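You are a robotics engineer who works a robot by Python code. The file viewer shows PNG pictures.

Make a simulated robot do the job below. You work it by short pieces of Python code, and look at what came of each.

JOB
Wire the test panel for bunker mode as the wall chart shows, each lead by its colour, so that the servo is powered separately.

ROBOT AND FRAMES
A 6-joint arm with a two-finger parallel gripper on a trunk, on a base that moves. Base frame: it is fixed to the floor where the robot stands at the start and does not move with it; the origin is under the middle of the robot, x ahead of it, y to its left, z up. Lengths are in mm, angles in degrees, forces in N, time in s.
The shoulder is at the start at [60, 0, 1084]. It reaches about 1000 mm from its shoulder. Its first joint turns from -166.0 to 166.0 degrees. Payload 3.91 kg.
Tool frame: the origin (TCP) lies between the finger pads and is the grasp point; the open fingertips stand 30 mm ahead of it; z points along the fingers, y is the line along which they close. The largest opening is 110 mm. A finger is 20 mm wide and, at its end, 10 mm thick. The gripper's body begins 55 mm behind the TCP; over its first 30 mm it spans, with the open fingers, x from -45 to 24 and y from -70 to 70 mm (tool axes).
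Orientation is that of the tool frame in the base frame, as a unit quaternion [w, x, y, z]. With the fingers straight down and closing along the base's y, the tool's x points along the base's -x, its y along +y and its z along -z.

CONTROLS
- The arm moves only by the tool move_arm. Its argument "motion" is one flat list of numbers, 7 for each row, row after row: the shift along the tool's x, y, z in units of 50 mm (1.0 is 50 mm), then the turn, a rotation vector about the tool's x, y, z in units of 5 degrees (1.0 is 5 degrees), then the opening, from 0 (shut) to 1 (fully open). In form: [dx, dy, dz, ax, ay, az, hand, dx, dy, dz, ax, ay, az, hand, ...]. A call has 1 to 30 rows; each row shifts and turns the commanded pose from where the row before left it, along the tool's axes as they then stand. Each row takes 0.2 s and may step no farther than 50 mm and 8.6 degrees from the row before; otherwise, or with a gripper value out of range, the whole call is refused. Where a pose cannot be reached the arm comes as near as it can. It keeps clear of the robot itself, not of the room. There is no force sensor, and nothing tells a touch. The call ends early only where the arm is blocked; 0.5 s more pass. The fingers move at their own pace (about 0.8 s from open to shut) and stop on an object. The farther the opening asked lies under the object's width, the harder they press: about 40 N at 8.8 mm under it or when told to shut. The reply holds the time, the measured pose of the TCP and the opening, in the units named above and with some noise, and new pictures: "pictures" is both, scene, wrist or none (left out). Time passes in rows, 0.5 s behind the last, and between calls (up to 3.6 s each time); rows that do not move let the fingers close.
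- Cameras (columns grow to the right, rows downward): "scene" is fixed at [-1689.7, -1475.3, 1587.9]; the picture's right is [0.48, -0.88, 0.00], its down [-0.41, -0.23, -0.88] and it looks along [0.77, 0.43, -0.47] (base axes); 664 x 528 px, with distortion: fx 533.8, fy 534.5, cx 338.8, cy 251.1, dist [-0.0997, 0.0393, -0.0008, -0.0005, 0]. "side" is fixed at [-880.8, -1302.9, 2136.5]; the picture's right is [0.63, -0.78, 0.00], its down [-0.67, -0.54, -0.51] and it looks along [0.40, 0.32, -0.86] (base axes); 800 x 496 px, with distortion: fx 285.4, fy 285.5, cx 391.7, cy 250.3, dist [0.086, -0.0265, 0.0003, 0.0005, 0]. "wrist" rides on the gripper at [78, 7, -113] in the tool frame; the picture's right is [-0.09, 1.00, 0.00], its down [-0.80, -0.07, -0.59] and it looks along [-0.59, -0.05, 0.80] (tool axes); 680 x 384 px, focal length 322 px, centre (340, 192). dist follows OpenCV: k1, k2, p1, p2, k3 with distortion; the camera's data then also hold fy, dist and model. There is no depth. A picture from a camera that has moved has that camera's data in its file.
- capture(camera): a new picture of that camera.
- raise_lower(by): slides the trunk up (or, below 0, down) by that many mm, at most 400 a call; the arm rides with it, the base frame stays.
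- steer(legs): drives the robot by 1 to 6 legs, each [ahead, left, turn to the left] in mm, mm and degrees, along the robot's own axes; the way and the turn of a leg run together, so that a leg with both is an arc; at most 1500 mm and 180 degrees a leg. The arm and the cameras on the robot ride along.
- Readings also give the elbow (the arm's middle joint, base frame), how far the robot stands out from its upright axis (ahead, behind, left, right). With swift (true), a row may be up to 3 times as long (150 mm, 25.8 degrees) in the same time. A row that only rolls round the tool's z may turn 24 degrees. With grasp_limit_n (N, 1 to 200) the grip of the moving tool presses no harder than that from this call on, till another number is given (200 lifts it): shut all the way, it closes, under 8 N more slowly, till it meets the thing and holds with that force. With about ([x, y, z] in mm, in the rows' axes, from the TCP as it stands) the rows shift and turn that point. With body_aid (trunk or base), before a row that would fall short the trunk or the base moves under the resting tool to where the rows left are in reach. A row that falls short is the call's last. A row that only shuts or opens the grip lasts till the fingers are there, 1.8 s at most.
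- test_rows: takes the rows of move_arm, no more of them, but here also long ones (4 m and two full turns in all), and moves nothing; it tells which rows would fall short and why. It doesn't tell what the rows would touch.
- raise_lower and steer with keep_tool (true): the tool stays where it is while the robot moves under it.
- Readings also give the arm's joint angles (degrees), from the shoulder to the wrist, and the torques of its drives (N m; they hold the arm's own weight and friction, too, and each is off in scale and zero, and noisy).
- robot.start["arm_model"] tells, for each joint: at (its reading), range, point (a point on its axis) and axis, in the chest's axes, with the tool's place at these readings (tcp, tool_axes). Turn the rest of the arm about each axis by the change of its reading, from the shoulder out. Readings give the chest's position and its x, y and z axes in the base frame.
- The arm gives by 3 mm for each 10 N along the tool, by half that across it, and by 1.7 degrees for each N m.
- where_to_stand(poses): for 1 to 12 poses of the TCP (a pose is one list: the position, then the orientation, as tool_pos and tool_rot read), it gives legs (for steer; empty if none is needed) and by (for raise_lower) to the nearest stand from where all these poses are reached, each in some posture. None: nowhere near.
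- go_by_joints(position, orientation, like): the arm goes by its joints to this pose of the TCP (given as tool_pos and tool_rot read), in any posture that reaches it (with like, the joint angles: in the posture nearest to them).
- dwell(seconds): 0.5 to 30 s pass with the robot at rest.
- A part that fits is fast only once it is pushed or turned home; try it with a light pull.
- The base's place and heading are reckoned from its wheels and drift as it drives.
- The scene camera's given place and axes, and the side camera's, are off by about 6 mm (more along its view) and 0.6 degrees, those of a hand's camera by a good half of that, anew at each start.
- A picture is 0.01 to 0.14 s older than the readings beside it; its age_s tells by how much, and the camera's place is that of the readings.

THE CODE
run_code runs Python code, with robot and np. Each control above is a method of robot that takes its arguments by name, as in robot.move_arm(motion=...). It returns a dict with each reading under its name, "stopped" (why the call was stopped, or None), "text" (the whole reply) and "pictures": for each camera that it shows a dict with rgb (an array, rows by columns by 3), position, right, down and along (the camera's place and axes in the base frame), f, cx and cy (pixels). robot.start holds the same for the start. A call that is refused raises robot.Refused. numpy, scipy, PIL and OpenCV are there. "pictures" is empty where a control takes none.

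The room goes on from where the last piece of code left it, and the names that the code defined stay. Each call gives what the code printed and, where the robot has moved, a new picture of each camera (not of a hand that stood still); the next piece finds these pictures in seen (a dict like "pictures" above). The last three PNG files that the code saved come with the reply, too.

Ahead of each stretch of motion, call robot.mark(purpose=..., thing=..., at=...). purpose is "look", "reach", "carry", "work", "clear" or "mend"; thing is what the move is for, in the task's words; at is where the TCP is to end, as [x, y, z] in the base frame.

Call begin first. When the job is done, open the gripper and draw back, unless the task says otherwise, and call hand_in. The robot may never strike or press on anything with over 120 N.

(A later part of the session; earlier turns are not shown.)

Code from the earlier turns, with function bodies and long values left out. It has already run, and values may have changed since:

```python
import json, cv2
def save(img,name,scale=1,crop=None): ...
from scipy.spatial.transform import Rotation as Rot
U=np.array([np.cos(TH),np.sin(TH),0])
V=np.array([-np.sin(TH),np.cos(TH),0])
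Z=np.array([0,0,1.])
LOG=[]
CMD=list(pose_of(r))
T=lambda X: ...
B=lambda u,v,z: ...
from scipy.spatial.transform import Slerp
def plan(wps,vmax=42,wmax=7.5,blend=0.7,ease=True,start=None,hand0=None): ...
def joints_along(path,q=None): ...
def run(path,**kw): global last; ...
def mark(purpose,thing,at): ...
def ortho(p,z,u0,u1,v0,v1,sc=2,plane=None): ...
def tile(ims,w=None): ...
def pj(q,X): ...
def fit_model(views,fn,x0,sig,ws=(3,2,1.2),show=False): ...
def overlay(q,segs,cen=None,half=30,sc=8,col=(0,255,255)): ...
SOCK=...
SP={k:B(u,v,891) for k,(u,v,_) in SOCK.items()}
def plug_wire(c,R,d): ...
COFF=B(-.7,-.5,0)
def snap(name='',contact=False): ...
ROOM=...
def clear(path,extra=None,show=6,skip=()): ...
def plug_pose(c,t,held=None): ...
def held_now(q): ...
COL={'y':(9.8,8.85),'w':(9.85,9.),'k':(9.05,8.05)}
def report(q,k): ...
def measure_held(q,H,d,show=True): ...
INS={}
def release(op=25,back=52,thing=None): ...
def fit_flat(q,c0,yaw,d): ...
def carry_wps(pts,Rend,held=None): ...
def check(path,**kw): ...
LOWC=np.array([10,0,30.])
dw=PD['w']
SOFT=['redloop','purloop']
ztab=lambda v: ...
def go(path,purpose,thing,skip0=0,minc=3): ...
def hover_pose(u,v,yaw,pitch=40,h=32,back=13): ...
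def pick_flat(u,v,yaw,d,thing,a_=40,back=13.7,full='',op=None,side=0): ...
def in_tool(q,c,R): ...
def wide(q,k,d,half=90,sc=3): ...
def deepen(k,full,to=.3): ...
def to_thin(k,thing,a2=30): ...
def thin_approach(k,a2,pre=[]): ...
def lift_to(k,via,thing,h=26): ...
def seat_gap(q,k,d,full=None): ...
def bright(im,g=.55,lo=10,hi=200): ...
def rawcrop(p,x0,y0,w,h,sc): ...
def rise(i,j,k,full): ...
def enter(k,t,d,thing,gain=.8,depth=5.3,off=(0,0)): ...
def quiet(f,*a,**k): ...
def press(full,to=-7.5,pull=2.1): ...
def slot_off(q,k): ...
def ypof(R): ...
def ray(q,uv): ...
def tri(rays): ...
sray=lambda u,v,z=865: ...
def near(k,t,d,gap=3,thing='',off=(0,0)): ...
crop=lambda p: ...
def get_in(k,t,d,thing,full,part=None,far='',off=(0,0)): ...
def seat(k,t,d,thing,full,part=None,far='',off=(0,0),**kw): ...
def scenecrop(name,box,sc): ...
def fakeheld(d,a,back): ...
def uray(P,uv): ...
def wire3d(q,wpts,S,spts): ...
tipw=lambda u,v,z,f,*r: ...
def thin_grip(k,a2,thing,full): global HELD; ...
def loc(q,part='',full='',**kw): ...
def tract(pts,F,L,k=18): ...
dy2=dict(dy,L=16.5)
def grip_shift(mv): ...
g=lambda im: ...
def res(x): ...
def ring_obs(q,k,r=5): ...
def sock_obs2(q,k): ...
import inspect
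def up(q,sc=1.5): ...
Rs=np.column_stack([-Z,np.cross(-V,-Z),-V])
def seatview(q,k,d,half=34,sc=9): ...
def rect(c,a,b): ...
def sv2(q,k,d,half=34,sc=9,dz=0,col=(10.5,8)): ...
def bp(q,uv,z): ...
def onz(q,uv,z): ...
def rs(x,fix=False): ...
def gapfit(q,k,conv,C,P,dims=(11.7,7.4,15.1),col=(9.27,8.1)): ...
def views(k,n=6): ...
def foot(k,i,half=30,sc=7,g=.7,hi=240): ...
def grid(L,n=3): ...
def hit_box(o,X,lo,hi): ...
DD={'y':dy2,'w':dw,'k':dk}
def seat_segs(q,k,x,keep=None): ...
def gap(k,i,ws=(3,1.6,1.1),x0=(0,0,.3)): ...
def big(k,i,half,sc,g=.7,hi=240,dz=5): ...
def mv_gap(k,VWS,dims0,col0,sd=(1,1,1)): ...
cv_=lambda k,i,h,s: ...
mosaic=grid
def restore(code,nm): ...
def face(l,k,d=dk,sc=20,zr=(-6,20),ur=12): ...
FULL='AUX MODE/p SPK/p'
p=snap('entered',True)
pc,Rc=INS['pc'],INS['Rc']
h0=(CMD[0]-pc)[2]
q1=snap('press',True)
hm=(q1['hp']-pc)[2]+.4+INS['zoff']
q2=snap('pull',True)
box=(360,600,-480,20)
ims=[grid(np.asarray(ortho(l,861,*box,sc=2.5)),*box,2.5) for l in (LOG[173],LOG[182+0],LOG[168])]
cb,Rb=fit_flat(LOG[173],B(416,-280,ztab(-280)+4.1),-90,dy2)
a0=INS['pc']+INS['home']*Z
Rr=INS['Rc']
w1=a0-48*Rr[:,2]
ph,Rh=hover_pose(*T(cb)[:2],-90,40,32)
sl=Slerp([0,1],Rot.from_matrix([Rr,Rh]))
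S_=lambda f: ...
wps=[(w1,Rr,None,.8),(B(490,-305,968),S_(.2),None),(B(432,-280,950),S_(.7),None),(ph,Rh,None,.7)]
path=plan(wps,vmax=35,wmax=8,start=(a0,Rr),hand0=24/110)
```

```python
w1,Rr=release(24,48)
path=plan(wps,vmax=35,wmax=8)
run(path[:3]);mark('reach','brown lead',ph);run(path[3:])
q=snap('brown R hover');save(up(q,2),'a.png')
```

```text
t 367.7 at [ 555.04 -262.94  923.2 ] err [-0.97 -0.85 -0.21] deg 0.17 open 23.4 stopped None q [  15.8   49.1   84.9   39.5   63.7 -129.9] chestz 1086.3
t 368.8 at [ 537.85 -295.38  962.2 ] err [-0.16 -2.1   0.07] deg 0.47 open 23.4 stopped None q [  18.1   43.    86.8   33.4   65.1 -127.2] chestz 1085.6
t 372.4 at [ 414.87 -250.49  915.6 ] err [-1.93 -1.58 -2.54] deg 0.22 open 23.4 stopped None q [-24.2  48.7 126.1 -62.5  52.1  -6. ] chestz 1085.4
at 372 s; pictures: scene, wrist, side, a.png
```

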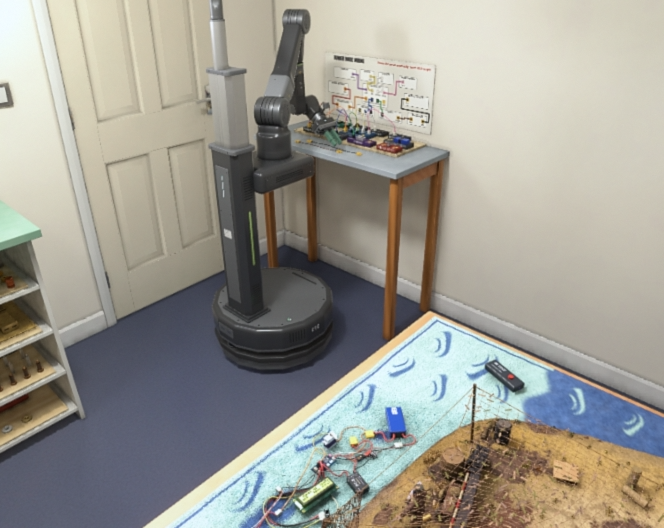

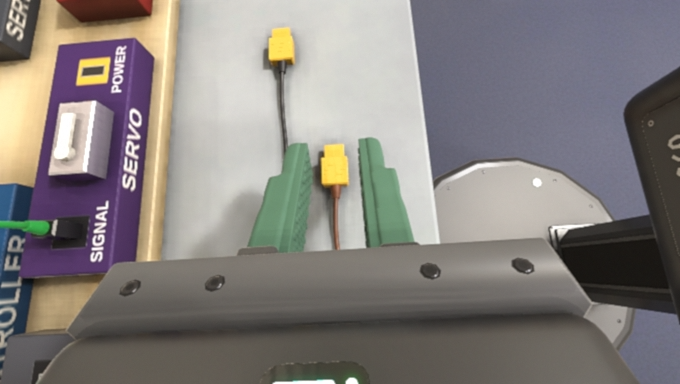

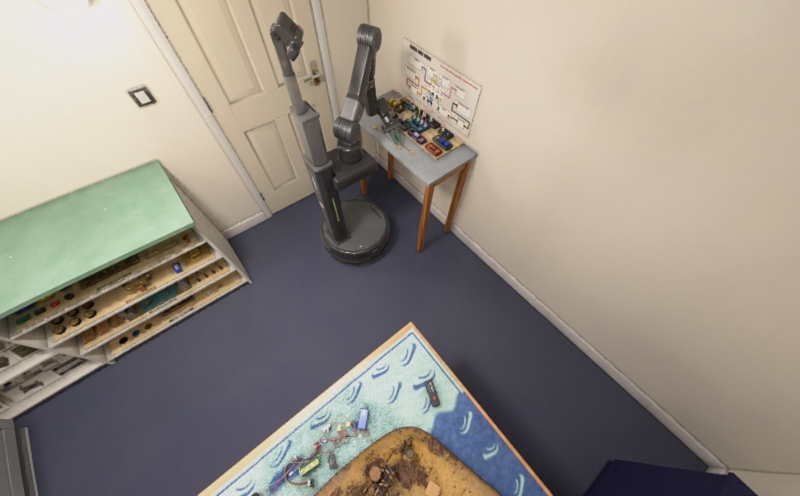

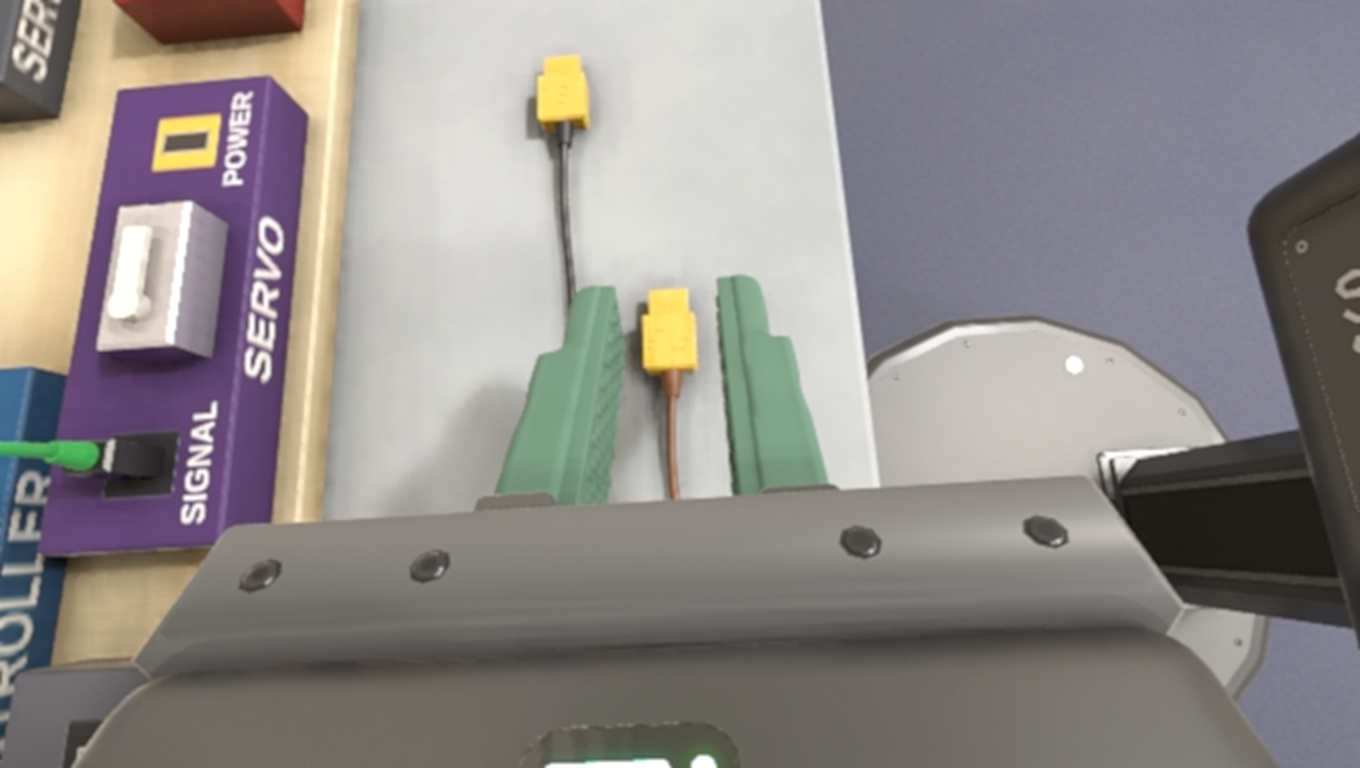

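```python
loc(q,full='SPOW');c,Rp=fit_flat(q,cb,-90,dy2)
save(np.hstack([overlay(q,plug_wire(c,Rp,dy2),cen=c-4*Rp[:,0],half=30,sc=10),big('SIG',q,30,10,.5,170)]),'a.png')
save(gap('SIG',q),'b.png')
```

```text
loc res {'SPOW': [0.0, -0.0]} shift [-0.43 -0.12 -0.28]
flat [ 417.12 -279.54  -91.02] 0.13
SIG  gap -0.57 [ 0.51 -0.19 -0.57] e 0.25
at 372 s; pictures: a.png, b.png
```

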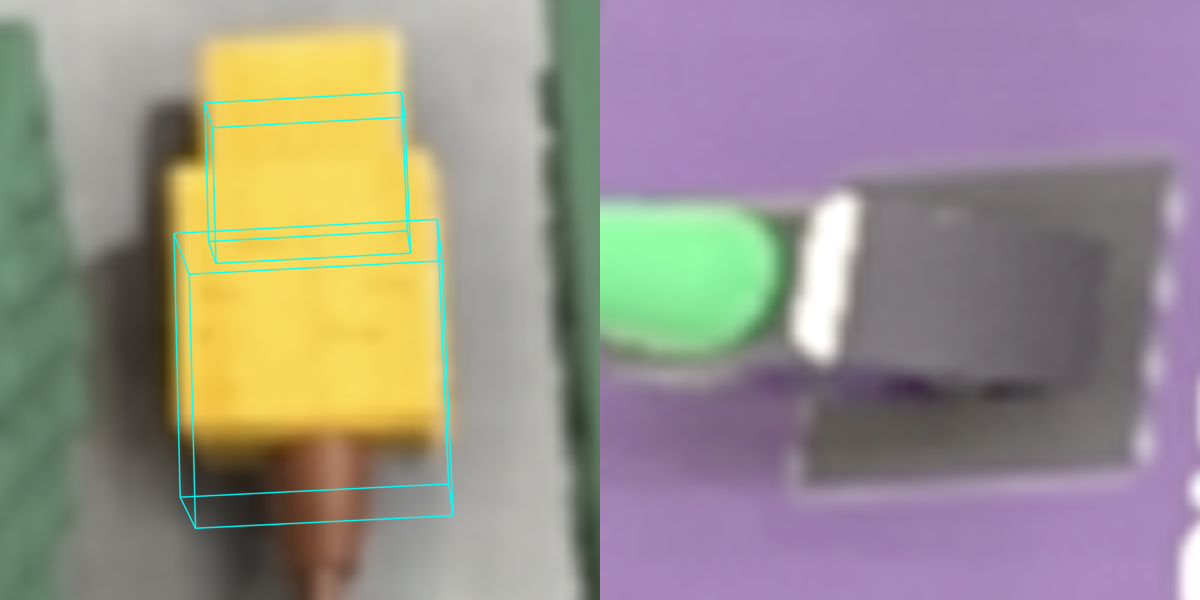

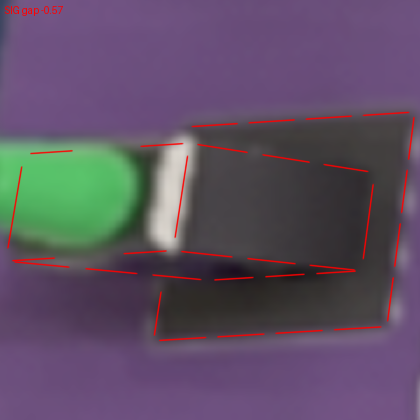

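```python
c,Rp=fit_flat(q,B(417,-283.7,ztab(-283)+4.1),-90,dy2)
save(overlay(q,plug_wire(c,Rp,dy2),cen=c-4*Rp[:,0],half=30,sc=12),'a.png')
```

```text
flat [ 417.05 -283.57  -90.89] 0.16
at 372 s; pictures: a.png
```

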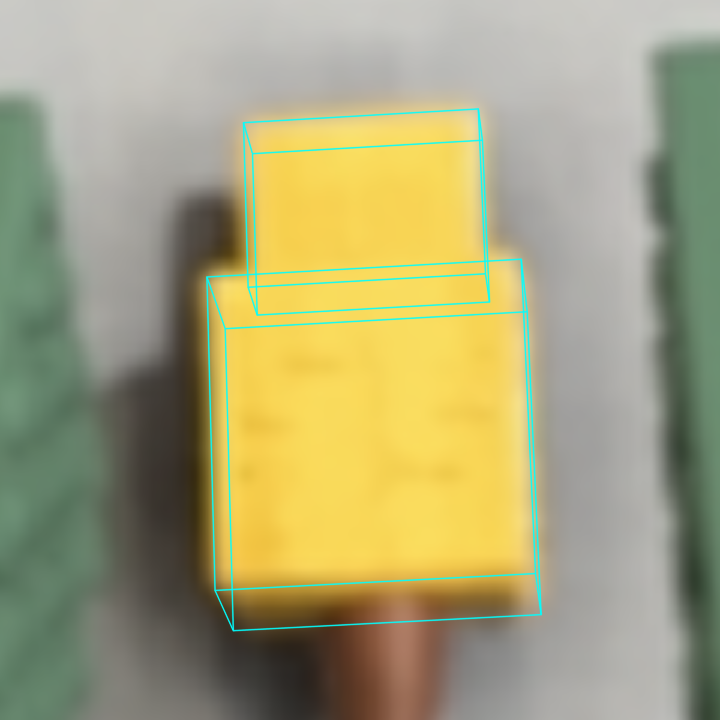

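```python
HELD=pick_flat(417.05,-283.6,-90.9,dy2,'brown lead',a_=40,back=14.4,full='SPOW')
```

```text
flat [ 417.05 -283.57  -90.89] 0.16
  clear [(0.1, 'finger', 'table', 0), (27.9, 'body', 'table', 0), (44.9, 'back', 'table', 0)]
t 373.3 at [ 415.44 -255.59  886.7 ] err [-3.3  -3.75 -1.14] deg 0.43 open 23.3 stopped None q [-22.8  54.1 125.2 -66.5  50.5  -0.6] chestz 1085.5
loc res {'SPOW': [-0.0, 0.0]} shift [ 0.13  0.28 -0.1 ]
flat [ 416.93 -283.83  -90.74] 0.21
apex height 0.9 clear 0.4 side -0.6
t 374.6 at [ 417.5  -252.96  887.6 ] err [-1.26 -2.23 -0.24] deg 0.67 open 14.3 stopped None q [-23.3  54.4 124.5 -65.2  51.2  -1.2] chestz 1085.4
nose [-0.75  0.04 12.37] e 0.09 rear [0.51]
held [ 1.16 -0.14 38.4 ] a=39.8 finger clearance 0.8
at 375 s; pictures: scene, wrist, side, a.png
```

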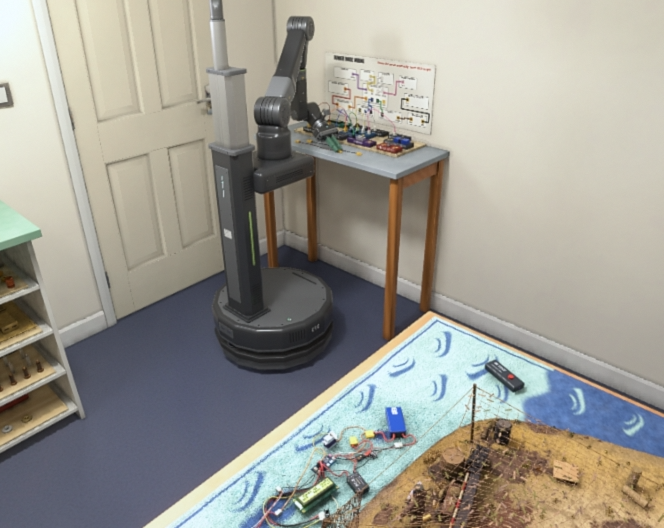

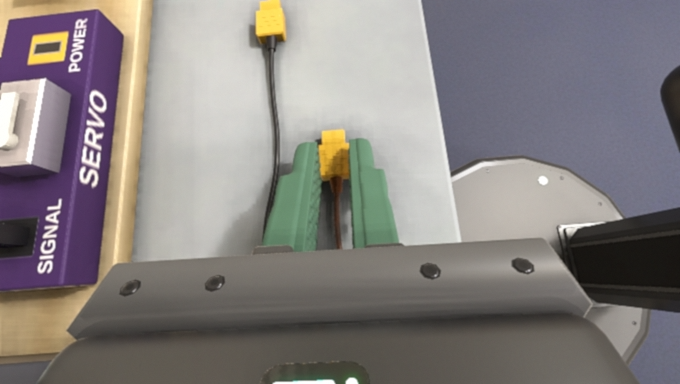

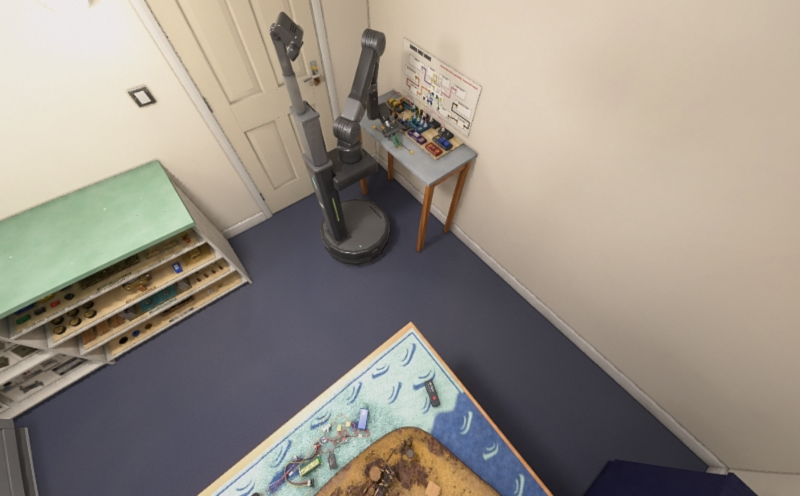

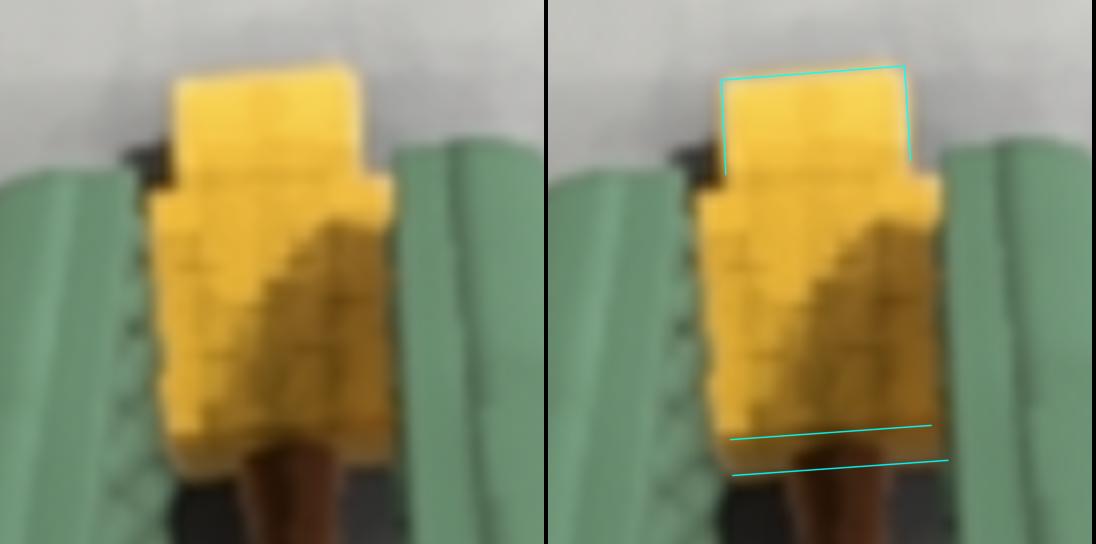

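```python
for i in (18,47,56,90,129,137,146,154,163,171):
    l=LOG[i];print(i,'low finger z %.2f'%(l['hp']+l['hR']@LOWC)[2],'a %.1f'%np.degrees(np.arccos(-l['hR'][2,2])))
q3=LOG[-1]
save(tile([np.asarray(rawcrop(l,303,116,60,75,7)) for l in(LOG[133],LOG[142],q3)]),'a.png')
for ish,ip,k in((133,137,'SWOUT'),(142,146,'POWER')):
    l=LOG[ip];print(k,l['hR'].T@(SP[k]-l['hp']));measure_held(LOG[ish],(l['hR'].T@(SP[k]-l['hp']),l['hR'].T@Rs),dy2,show=False)
```

```text
18 low finger z 892.52 a 42.7
47 low finger z 891.87 a 43.3
56 low finger z 892.38 a 41.0
90 low finger z 892.10 a 42.9
129 low finger z 891.91 a 40.2
137 low finger z 891.90 a 46.4
146 low finger z 893.32 a 42.1
154 low finger z 891.91 a 41.1
163 low finger z 892.52 a 41.1
171 low finger z 891.93 a 36.8
SWOUT [ 3.28  0.2  37.15]
nose [ 0.16  0.1  12.08] e 0.07 rear [0.37]
held [ 3.4   0.09 37.26] a=46.4 finger clearance 0.2
POWER [ 1.61 -0.19 39.66]
nose [-0.56 -0.11 12.23] e 0.06 rear [0.73]
held [ 1.24 -0.08 39.25] a=42.1 finger clearance 1.0
at 375 s; pictures: a.png
```

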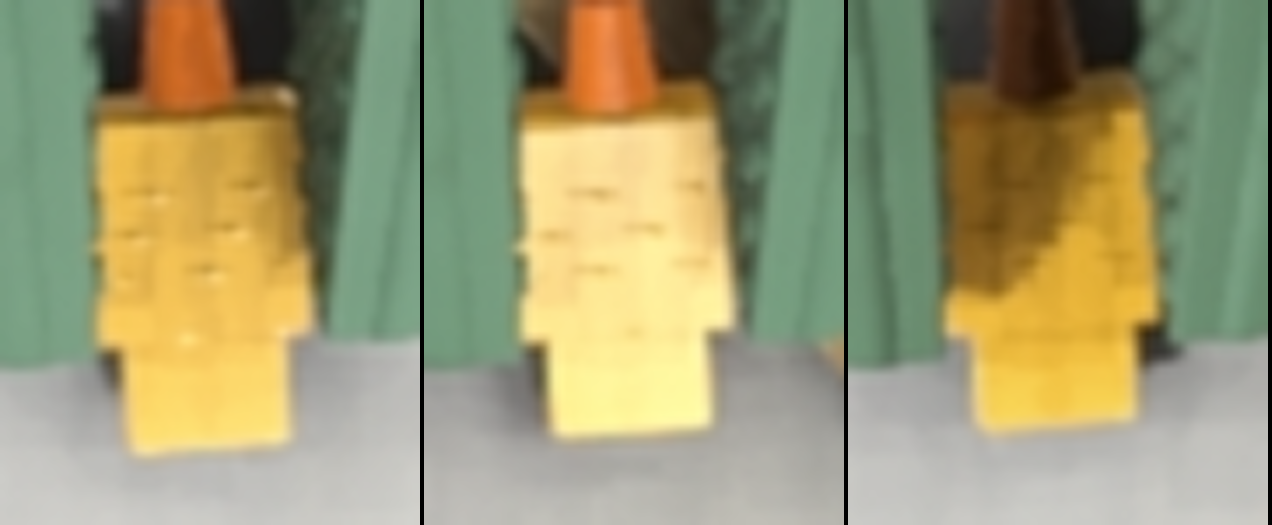

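```python
pairs=[('SWIN',10,11),('BAT',18,19),('DATA',33,34),('DATA',33,35),('LCD',47,48),('IR',56,57),('SENS',72,73),('SENS',74,75),('SOUND',85,86),('SOUND',85,87),('SOUND',90,91),('SPK',105,106),('MSW',120,121),('MODE',129,130),('SWOUT',137,138),('POWER',146,147),('CH2',154,155),('RADIO',163,164),('SIG',171,172),('SIG',186,187)]
print([(i,l['name']) for i,l in enumerate(LOG)][180:])
for k,i,j in pairs:
    a_,b_=LOG[i],LOG[j];h=a_['hR'].T@(SP[k]-a_['hp']);dd=T(b_['hp']+b_['hR']@h)-T(SP[k])
    print('%-6s %d/%d low %.2f  press defl %s | pull defl %s moved %s'%(k,i,j,(a_['hp']+a_['hR']@LOWC)[2],np.round(T(a_['cp']-a_['hp']),1),np.round(T(b_['cp']-b_['hp']),1),np.round(dd,2)))
```

```text
[(180, 'pull'), (181, 'SIG regrip'), (182, 'SIG regrip shut'), (183, 'SIG try'), (184, 'SIG clear'), (185, 'entered'), (186, 'press'), (187, 'pull'), (188, 'brown R hover'), (189, 'brown lead down'), (190, 'brown lead shut')]
SWIN   10/11 low 891.13  press defl [ 0.3 -0.2 -7.2] | pull defl [ 0.4 -0.   2.3] moved [-0.31  0.18 -0.03]
BAT    18/19 low 892.52  press defl [ 0.7  0.1 -6.7] | pull defl [0.5 1.4 1.4] moved [-0.21 -0.77  0.6 ]
DATA   33/34 low 893.39  press defl [-0.6  0.4 -7.3] | pull defl [-1.1  0.6  0.8] moved [ 0.19 -0.21  1.06]
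DATA   33/35 low 893.39  press defl [-0.6  0.4 -7.3] | pull defl [-1.1  0.6  2.2] moved [ 0.16 -0.21  1.12]
LCD    47/48 low 891.87  press defl [ 0.3  2.  -7.4] | pull defl [0.4 1.9 2.1] moved [-0.02 -0.3   0.37]
IR     56/57 low 892.38  press defl [ 0.3 -0.1 -7.2] | pull defl [ 0.3 -0.5  2.6] moved [-0.12  0.01  0.19]
SENS   72/73 low 894.22  press defl [ 1.9 -0.1 -7. ] | pull defl [ 1.6 -0.1  2.4] moved [-0.04  0.04  0.62]
SENS   74/75 low 894.00  press defl [  2.1  -0.2 -11.3] | pull defl [ 1.6 -0.2  2.9] moved [-0.11  0.08  0.42]
SOUND  85/86 low 892.11  press defl [ 1.2  0.1 -5.2] | pull defl [ 1.2 -0.5  3.3] moved [-0.01  0.04  1.08]
SOUND  85/87 low 892.11  press defl [ 1.2  0.1 -5.2] | pull defl [ 1.  -0.1  1.8] moved [ 0.08 -0.14  4.24]
SOUND  90/91 low 892.10  press defl [ 1.5  1.3 -6.6] | pull defl [1.2 0.7 2.6] moved [0.09 0.15 0.05]
SPK    105/106 low 893.82  press defl [ 1.3  1.3 -7.4] | pull defl [1.  1.3 2.6] moved [-0.   -0.01  0.18]
MSW    120/121 low 892.59  press defl [ 0.3  0.1 -6.2] | pull defl [-0.1  0.   3.2] moved [0.08 0.04 0.08]
MODE   129/130 low 891.91  press defl [ 1.6  0.1 -6.3] | pull defl [ 1.4 -0.2  2.6] moved [ 0.06 -0.07  0.21]
SWOUT  137/138 low 891.90  press defl [ 2.5  0.2 -5.9] | pull defl [ 2.4 -0.1  2.7] moved [ 0.01 -0.11  0.08]
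POWER  146/147 low 893.32  press defl [ 1.4  2.5 -6.8] | pull defl [1.2 2.  2.5] moved [ 0.05 -0.05  0.05]
CH2    154/155 low 891.91  press defl [ 2.1  1.4 -5.9] | pull defl [2.  0.8 2.5] moved [0.04 0.04 0.23]
RADIO  163/164 low 892.52  press defl [ 1.4  2.6 -6. ] | pull defl [1.3 2.  2.5] moved [0.01 0.03 0.34]
SIG    171/172 low 891.93  press defl [ 1.   0.6 -5.9] | pull defl [1.2 0.1 2.3] moved [-0.1   0.06  0.44]
SIG    186/187 low 892.40  press defl [ 0.5  2.1 -6.8] | pull defl [0.4 1.4 2.3] moved [0.07 0.12 0.12]
at 375 s; pictures: none, as the robot has not moved
```

```python
def gap2(k,i,dims,col,x0=(0,0,.1,0,0),ws=(2,1.4,1.1),pic=False):
    """gap and lean"""
    l=LOG[i];ty=SOCK[k][2];od,oc=DD[ty],COL[ty];DD[ty]={**od,'W':dims[0],'Tk':dims[1],'L':dims[2]};COL[ty]=col
    try:
        keep=seat_segs(l,k,np.r_[x0[:3],0,0])
        def fn(x,q):
            S=seat_segs(q,k,np.r_[x[:3],0,0],keep);s=SP[k]+x[0]*U+x[1]*V;out=[]
            for a,b in S:
                f=lambda p:p+(p[2]-s[2]+3)*np.radians(1)*(x[3]*U+x[4]*V) if abs(p[2]-s[2])>1e-6 else p
                out.append((f(a),f(b)))
            return out
        x,e=fit_model([l],fn,x0,[3,3,3,3,.7],ws)
    finally: DD[ty]=od;COL[ty]=oc
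    return np.round(np.r_[x[2:],e],2)
for k,ii in (('LCD',(101,115,116,100,67,151,152,153,154,155)),('IR',(101,115,116,100,151,152,153,154,146,181)),('SOUND',(101,146,147,144,163,181,176)),('MODE',(163,164,160,176,181,187)),('SPK',(176,181,187,180))):
    for i in ii:
        uv=pj(LOG[i],SP[k])[0]
        if 10<uv[0]<670 and 10<uv[1]<240: print(k,i,np.round(T(LOG[i]['position'])-T(SP[k])),gap2(k,i,(13.2,8,14.7),(9.85,9.0)))
```

```text
LCD 101 [-132. -100.  106.] [ 0.63 -2.95 -1.31  0.19]
LCD 115 [-132. -101.  106.] [ 0.59 -2.97 -1.29  0.2 ]
LCD 116 [-132. -101.  106.] [ 0.56 -2.72 -1.28  0.18]
LCD 100 [-132. -100.  107.] [ 0.55 -2.48 -1.13  0.22]
LCD 67 [-132.  -64.  106.] [ 0.69 -3.8  -0.79  0.16]
LCD 151 [-118. -159.   88.] [0.23 3.78 5.78 0.23]
LCD 152 [-117. -158.   72.] [0.19 2.5  3.36 0.18]
LCD 153 [-116. -157.   64.] [0.29 1.   1.72 0.18]
LCD 154 [-117. -158.   60.] [0.29 1.81 2.87 0.19]
LCD 155 [-117. -157.   63.] [0.25 1.22 1.41 0.17]
IR 101 [-132.  -63.  106.] [-0.24 -0.58 -2.27  0.2 ]
IR 115 [-132.  -63.  105.] [ 0.22 -3.36 -3.06  0.22]
IR 116 [-132.  -64.  105.] [ 0.21 -2.94 -3.    0.21]
IR 100 [-132.  -63.  106.] [-0.07 -1.47 -2.48  0.19]
IR 151 [-119. -122.   88.] [-1.04  4.25  2.65  0.17]
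IR 152 [-118. -121.   72.] [-0.34  5.39  3.81  0.14]
IR 153 [-117. -120.   64.] [-0.23  4.14  2.67  0.13]
IR 154 [-117. -121.   60.] [-0.34  7.63  6.32  0.14]
IR 146 [ -53. -126.   58.] [-0.2   1.22  3.76  0.12]
IR 181 [-116. -221.   74.] [0.1  2.08 1.76 0.17]
SOUND 101 [-132.  -27.  106.] [ 0.52  0.72 -0.91  0.34]
SOUND 146 [-54. -90.  58.] [-0.21 -0.34  0.08  0.16]
SOUND 147 [-53. -89.  62.] [-0.31  1.88  3.45  0.14]
SOUND 144 [-54. -88.  73.] [-0.21 -0.23 -0.94  0.22]
SOUND 163 [ -54. -124.   60.] [-0.16 -0.82 -1.62  0.16]
SOUND 181 [-116. -185.   74.] [0.09 0.81 0.24 0.14]
SOUND 176 [ -53. -161.   87.] [-0.04 -0.9  -1.22  0.17]
MODE 163 [-54. -88.  60.] [ 0.08 -1.67 -0.77  0.16]
MODE 164 [-54. -86.  64.] [-0.07 -1.3  -0.36  0.21]
MODE 160 [-55. -87.  72.] [ 0.05 -1.46 -1.13  0.14]
MODE 176 [ -54. -124.   87.] [0.03 1.9  5.48 0.14]
MODE 181 [-116. -148.   74.] [ 0.16 -1.02 -0.17  0.14]
MODE 187 [-117. -147.   73.] [0.03 3.84 5.88 0.15]
SPK 176 [-121. -141.   87.] [-1.6   8.85 10.29  0.19]
SPK 181 [-183. -165.   74.] [ 0.06 -0.81 -1.11  0.16]
SPK 187 [-184. -164.   73.] [ 0.09 -3.78 -3.6   0.21]
SPK 180 [-117. -141.   64.] [-1.08  9.59  4.66  0.21]
at 375 s; pictures: none, as the robot has not moved
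```

```python
def face2(l,k,side='v',d=dw,sc=20,zr=(-6,19),ur=11.5,g=1.6,lo=60,hi=255):
    ax,nn,hw,c0=(U,V,d['Tk']/2,COL[SOCK[k][2]][1]) if side=='v' else (V,U,d['W']/2,COL[SOCK[k][2]][0])
    zs=np.arange(zr[1],zr[0],-1/sc);us=np.arange(-ur,ur,1/sc)
    X=SP[k]-hw*nn+us[None,:,None]*ax+zs[:,None,None]*Z
    uv=pj(l,X.reshape(-1,3)).reshape(len(zs),len(us),2).astype(np.float32)
    im=cv2.remap(np.asarray(bright(l['rgb'],g,lo,hi)),uv[...,0],uv[...,1],cv2.INTER_CUBIC).copy()
    cam=l['position']-SP[k];zc=-(c0-hw)*cam[2]/(-cam@nn-c0)
    for z,col in((0,(255,0,0)),(zc,(0,255,0)),(d['L'],(255,0,0))):
        y=int(round((zr[1]-z)*sc))
        for x0 in (0,len(us)//2-10,len(us)-20): cv2.line(im,(x0,y),(x0+20,y),col,1)
    cv2.putText(im,'%s %s'%(k,l['name']),(4,14),0,.5,(255,0,0),1);return im
save(mosaic([face2(LOG[i],k,s,g=g,lo=lo,hi=hi) for i,k,s,g,lo,hi in((115,'LCD','u',2.5,60,255),(115,'IR','u',2.5,60,255),(101,'SOUND','u',2.5,60,255),(154,'LCD','v',1,30,210),(154,'IR','v',1,30,210),(146,'SOUND','v',1,30,210),(151,'LCD','v',1,30,210),(151,'IR','v',1,30,210),(163,'MODE','v',1,30,210))]),'a.png')
```

```text
at 375 s; pictures: a.png
```

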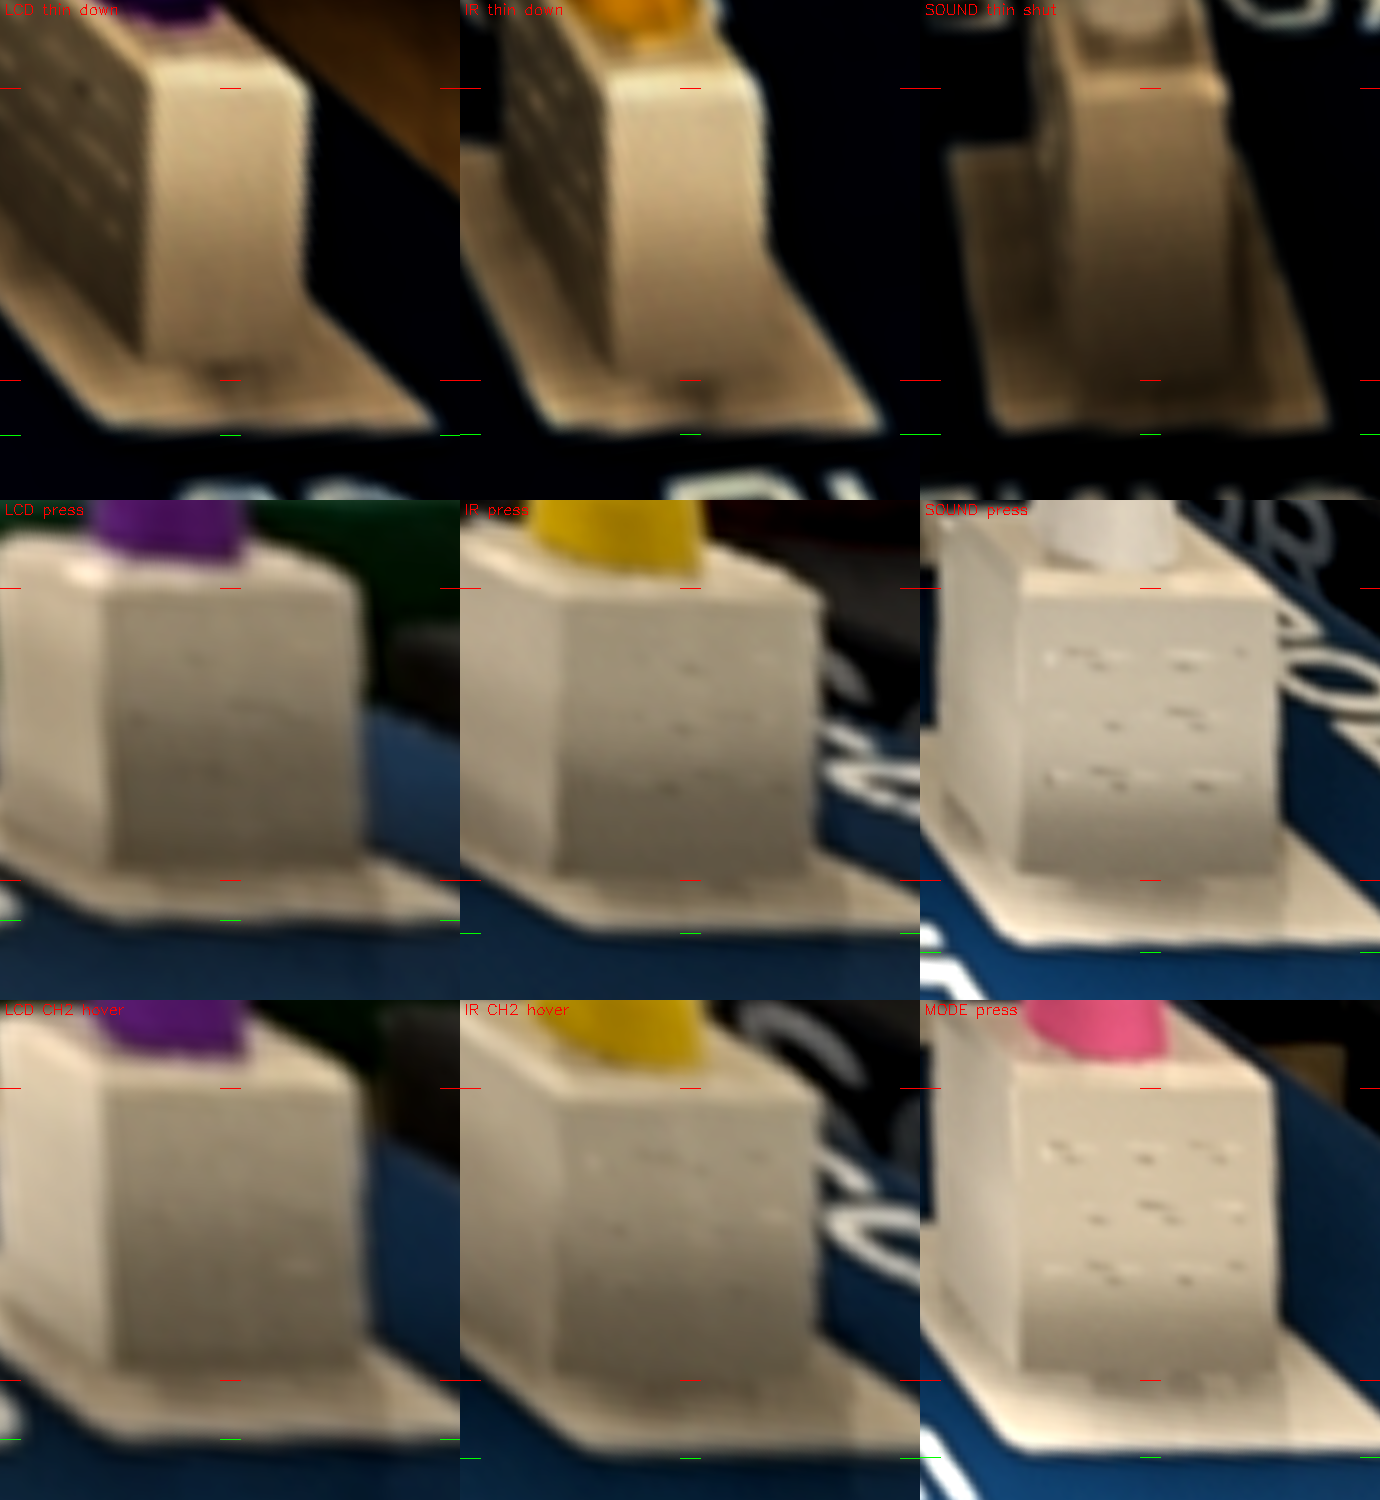

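```python
print({k:tuple(np.round(T(v)[:2]).astype(int).tolist()) for k,v in SP.items()})
c0=held_now(q3)[0];a,R=plug_pose(SP['SPOW']+27*Z,-V)
for via in ([(440,-330,915),(510,-345,935)],[(425,-370,900),(455,-440,920),(520,-400,940)],[(422,-380,900),(450,-470,915),(520,-420,940)]):
    pts=[T(c0),T(c0)+[0,0,25]]+[np.array(v,float) for v in via]+[T(SP['SPOW'])+[0,0,27]]
    tr=tract(pts,(404,-16),260,k=18);F=tr[-1];s=T(SP['SPOW'])[:2];Fe=s+(F-s)*min(1,190/np.linalg.norm(F-s))
    print(tr[::30].round().tolist(),F.round(),np.linalg.norm(F-s).round(),Fe.round())
```

```text
{'DATA': (728, -53), 'SENS': (730, -165), 'SPK': (730, -233), 'MSW': (726, -357), 'LCD': (663, -140), 'IR': (663, -178), 'SOUND': (663, -214), 'MODE': (663, -250), 'POWER': (619, -141), 'RADIO': (619, -178), 'SERVO': (619, -214), 'AUX': (619, -251), 'BAT': (648, -4), 'SBAT': (650, -387), 'SWIN': (561, 50), 'SWOUT': (561, -32), 'CH1': (555, -102), 'CH2': (556, -138), 'CH3': (556, -174), 'SIG': (556, -244), 'SPOW': (556, -340), 'ROUT': (563, -415), 'RIN': (563, -479)}
[[405.0, -41.0], [405.0, -43.0], [410.0, -96.0], [421.0, -132.0]] [ 427. -143.] 235.0 [ 452. -181.]
[[405.0, -41.0], [405.0, -43.0], [410.0, -131.0], [419.0, -208.0], [419.0, -208.0]] [ 419. -208.] 191.0 [ 419. -208.]
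[[405.0, -41.0], [405.0, -43.0], [410.0, -141.0], [419.0, -236.0], [419.0, -236.0]] [ 419. -236.] 172.0 [ 419. -236.]
at 375 s; pictures: none, as the robot has not moved
```

```python
wps=carry_wps([(c0+B(0,-4,22),0,.7),(B(424,-370,905),.25),(B(452,-450,925),.6),(B(520,-405,942),.92),(B(552,-352,934),1,.8)],R)+[(a-COFF,R,None,.5)]
go(plan(wps,vmax=35,wmax=8),'carry','brown lead',1)
q=snap('SPOW hover');save(up(q,2),'a.png')
```

```text
15 rows; nan 0 end q [  27.   51.   75.   36.   77. -133.] margin [133.  67.  24.  95.  37.  39.] forearm: wall 120, above 1015 -17
  clear [(25.2, 'finger', 'table', 0), (27.7, 'finger', 'servo', 14), (36.0, 'finger', 'svbody', 14)]
  soft [(39.1, 'body', 'pinloop', 14), (44.9, 'back', 'pinloop', 14), (64.2, 'back', 'grnloop', 2)]
t 379.0 at [ 555.7  -363.72  947.8 ] err [-1.19 -0.95 -1.31] deg 0.49 open 14.3 stopped None q [  26.7   51.2   75.8   35.7   76.5 -133.3] chestz 1085.5
at 379 s; pictures: scene, wrist, side, a.png
```

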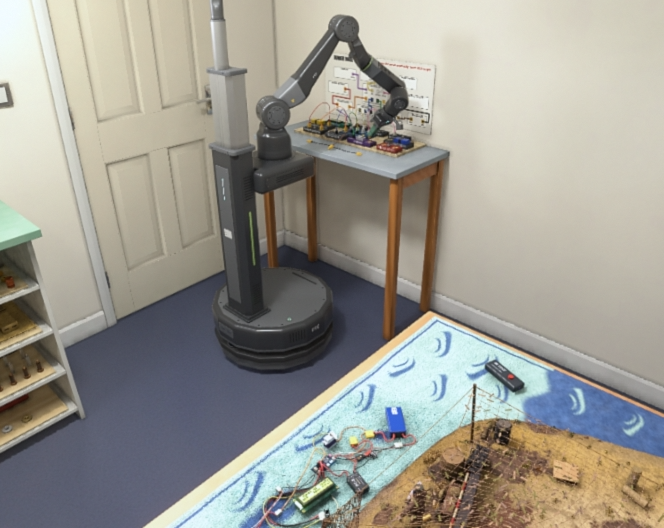

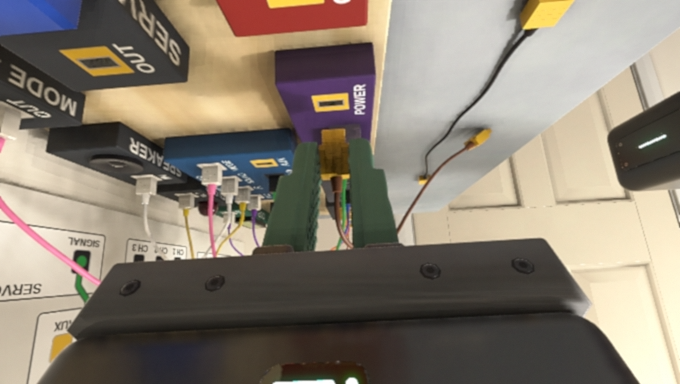

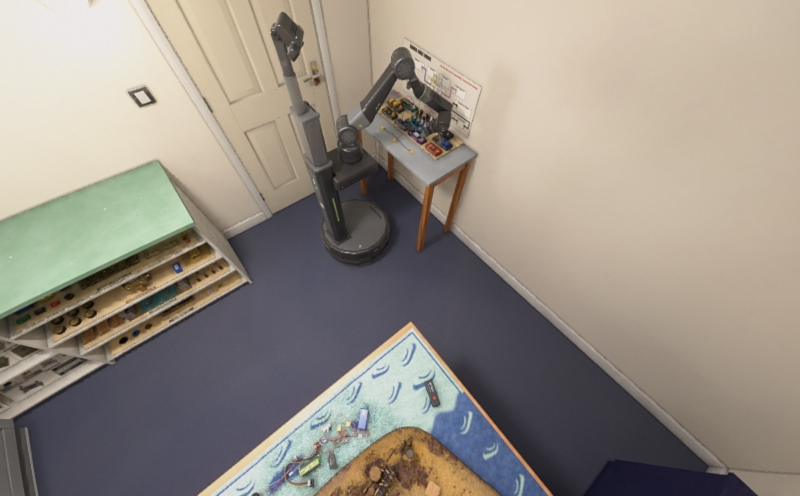

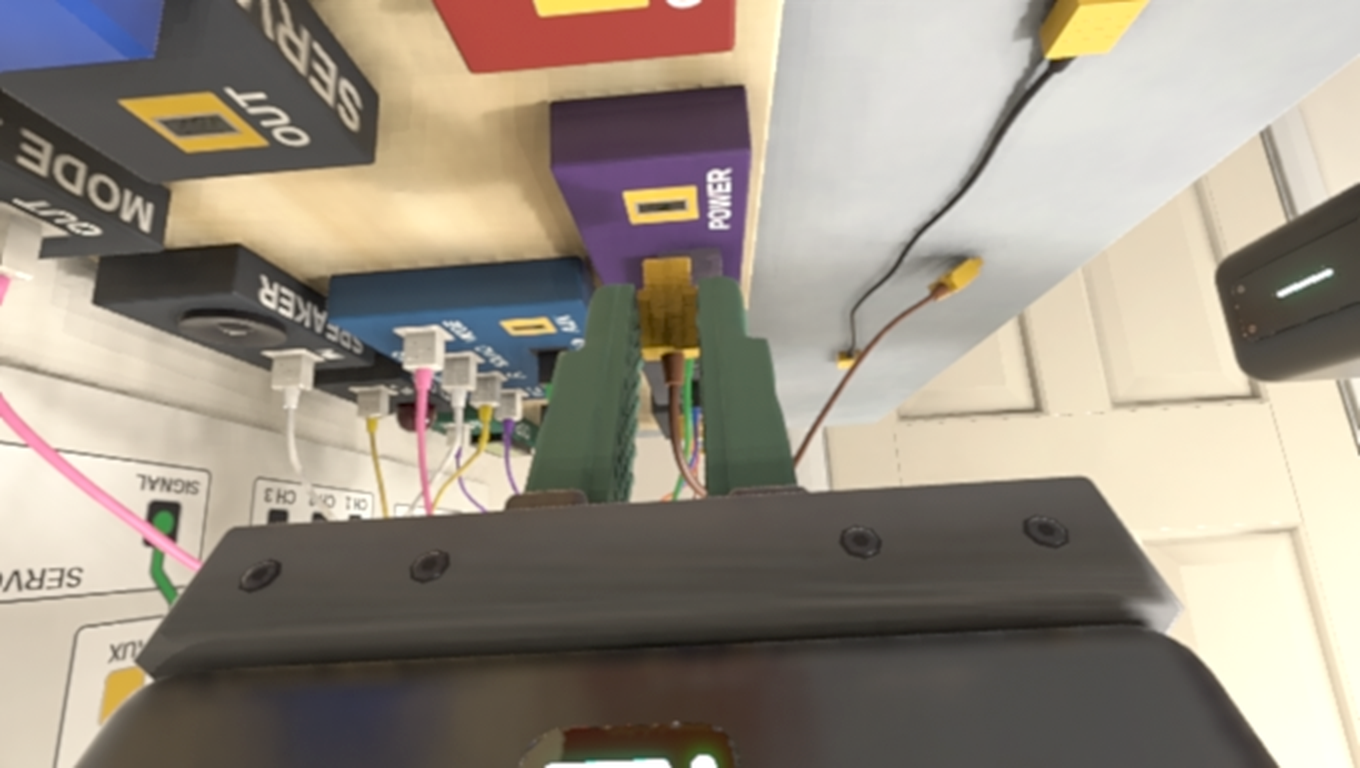

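```python
loc(q,full='SPOW SBAT AUX');report(q,'SPOW')
def press2(full,far='',to=-7.8,pull=1.7):
    pc,Rc,k=INS['pc'],INS['Rc'],INS['k'];h0=(CMD[0]-pc)[2]
    mark('work',INS['thing'],INS['a']);run([(pc+h*Z,Rc,0) for h in np.linspace(h0,to,5)[1:]]);q1=snap('press',True);loc(q1,full=full,far=far);report(q1,k);e=T(held_now(q1)[0]-SP[k])
    crop=lambda p:bright(rawcrop(p,303,116,60,70,9),.6,15,200);low=(q1['hp']+q1['hR']@LOWC)[2]-SP[k][2];print('fingertip over the module %.2f'%low)
    INS['home']=hm=(q1['hp']-pc)[2]+.4+INS['zoff']
    if e[2]>1.5 or low<.25: save(crop(q1),'a.png');print('NOT SURELY HOME');return q1,None
    run([(pc+h*Z,Rc,0) for h in(to*.5+hm*.5,hm,hm+pull)]);q2=snap('pull',True);loc(q2,full=full,far=far);report(q2,k)
    print('moved by',T(held_now(q2)[0]-held_now(q1)[0]),'hm %.1f'%hm)
    save(tile([crop(q1),crop(q2)]),'a.png');return q1,q2
ok=get_in('SPOW',-V,dy2,'brown lead','SBAT AUX',None,'',(0.1,.85))
if ok: q1,q2=press2('SBAT AUX')
```

```text
loc res {'SPOW': [-0.1, 0.0], 'SBAT': [-0.0, -0.0], 'AUX': [0.1, 0.0]} shift [-0.22  0.05  0.13]
plug-sock [-0.51  0.35 26.06] cmd-hand [1.14 0.09 0.89] tilt [-0.12 -0.07  0.26] torq [-0.92, -25.6, 0.95, -4.64, -0.56, 0.41, -0.02]
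t 380.0 at [ 555.1  -364.68  933.3 ] err [-2.17 -2.49 -0.79] deg 0.27 open 14.3 stopped None q [  26.9   52.7   75.8   36.1   75.2 -134. ] chestz 1085.5
loc res {'SBAT': [0.0, -0.0], 'AUX': [0.1, -0.1], 'SPOW': [-0.0, 0.1]} shift [0.11 0.49 0.16]
plug-sock [ 0.15 -0.13 11.17] cmd-hand [0.98 1.2  0.79] tilt [-0.15 -0.04  0.1 ] torq [-0.8, -25.82, 0.56, -4.84, -0.59, 0.27, -0.07]
t 382.0 at [ 555.28 -362.37  927.4 ] err [-1.95 -0.98  0.92] deg 0.40 open 14.3 stopped None q [  27.    53.5   75.7   36.6   75.  -134.5] chestz 1085.6
   plug-sock [-0.16  1.53  5.69] cmd 3.7 torq [  0.45 -22.32  -3.96  -1.41  -0.6   -0.06]
loc res {'SBAT': [-0.0, -0.0], 'AUX': [0.1, 0.0]} shift [-0.05 -0.45  0.36]
plug-sock [-0.37  0.55  5.74] cmd-hand [ 1.61  1.53 -1.2 ] tilt [ 0.28 -0.25  0.01] torq [0.45, -22.32, 0.74, -3.96, -1.41, -0.6, -0.06]
t 383.0 at [ 555.66 -363.11  921.4 ] err [-1.57 -1.71  6.42] deg 0.94 open 14.3 stopped None q [  27.2   54.4   75.4   37.1   75.  -135.3] chestz 1086.0
loc res {'SBAT': [-0.0, 0.0], 'AUX': [0.1, -0.0]} shift [-0.28  0.02  0.92]
plug-sock [-0.24  0.53 -0.04] cmd-hand [ 1.53  1.84 -6.69] tilt [ 0.84 -0.35  0.03] torq [1.18, -15.19, 0.21, -1.52, -2.63, -2.31, -0.05]
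fingertip over the module 0.55
t 383.8 at [ 555.84 -362.55  921.8 ] err [-1.39 -1.16 -2.63] deg 0.26 open 14.3 stopped None q [  26.9   53.9   75.9   36.4   74.3 -134.7] chestz 1084.7
loc res {'SBAT': [0.0, -0.0], 'AUX': [0.0, 0.1]} shift [-0.8   0.03  0.27]
plug-sock [-0.61  0.17  0.18] cmd-hand [1.77 1.72 2.16] tilt [-0.07 -0.08 -0.  ] torq [0.01, -27.27, 1.0, -4.85, -1.07, 0.48, -0.08]
moved by [-0.37 -0.36  0.21] hm -0.1
at 384 s; pictures: scene, wrist, side, a.png
```

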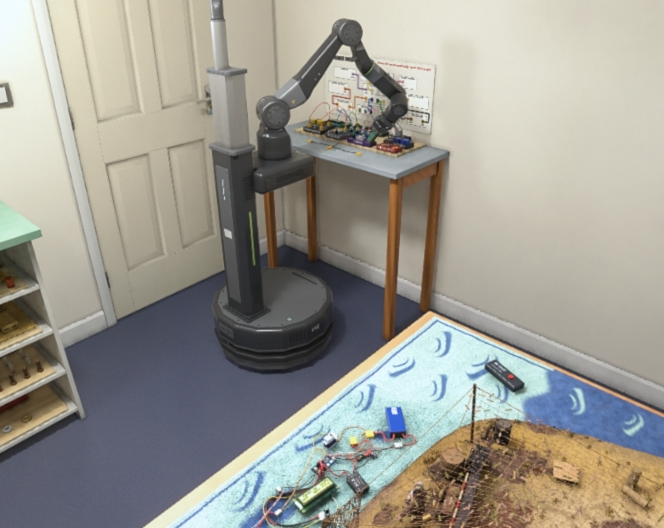

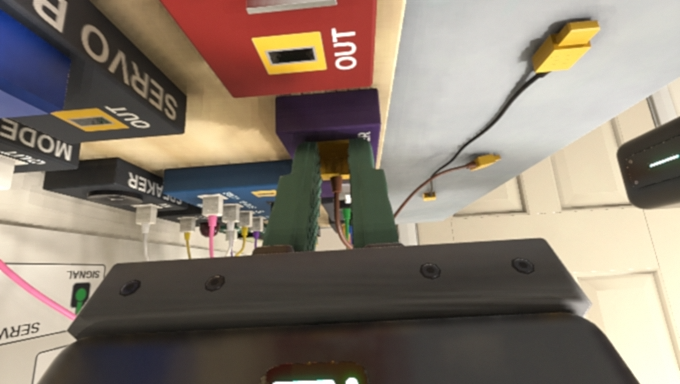

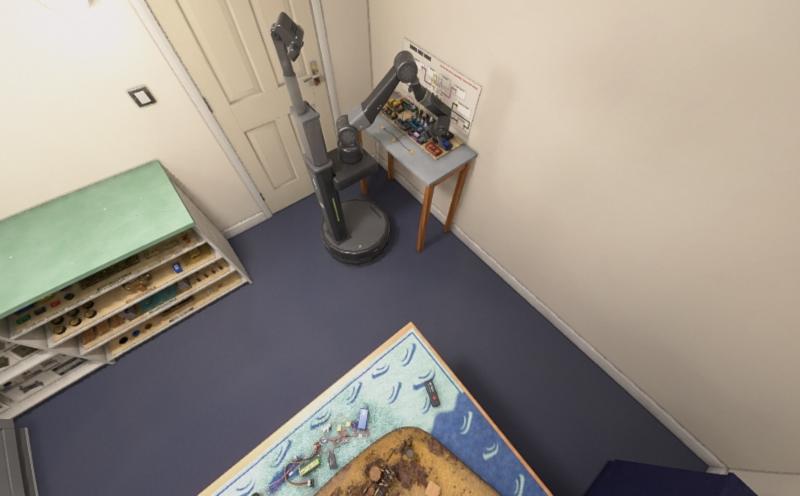

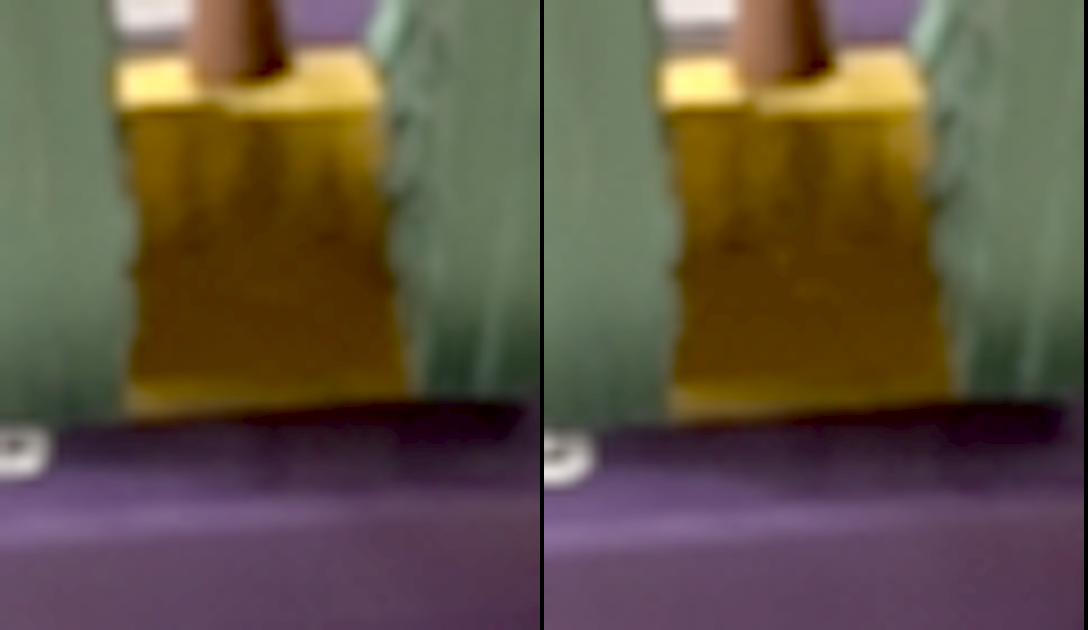

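```python
cenb=B(*onz(q2,(486,160),866));print(T(cenb),onz(q2,(498,157),862),onz(q2,(472,165),870))
save(np.hstack([overlay(q,[],cen=cenb,half=35,sc=9),overlay(q2,[],cen=cenb,half=35,sc=9)]),'a.png')
```

```text
[ 426.27 -214.53  866.  ] [ 412.45 -208.36  862.  ] [ 439.61 -215.33  870.  ]
at 384 s; pictures: a.png
```

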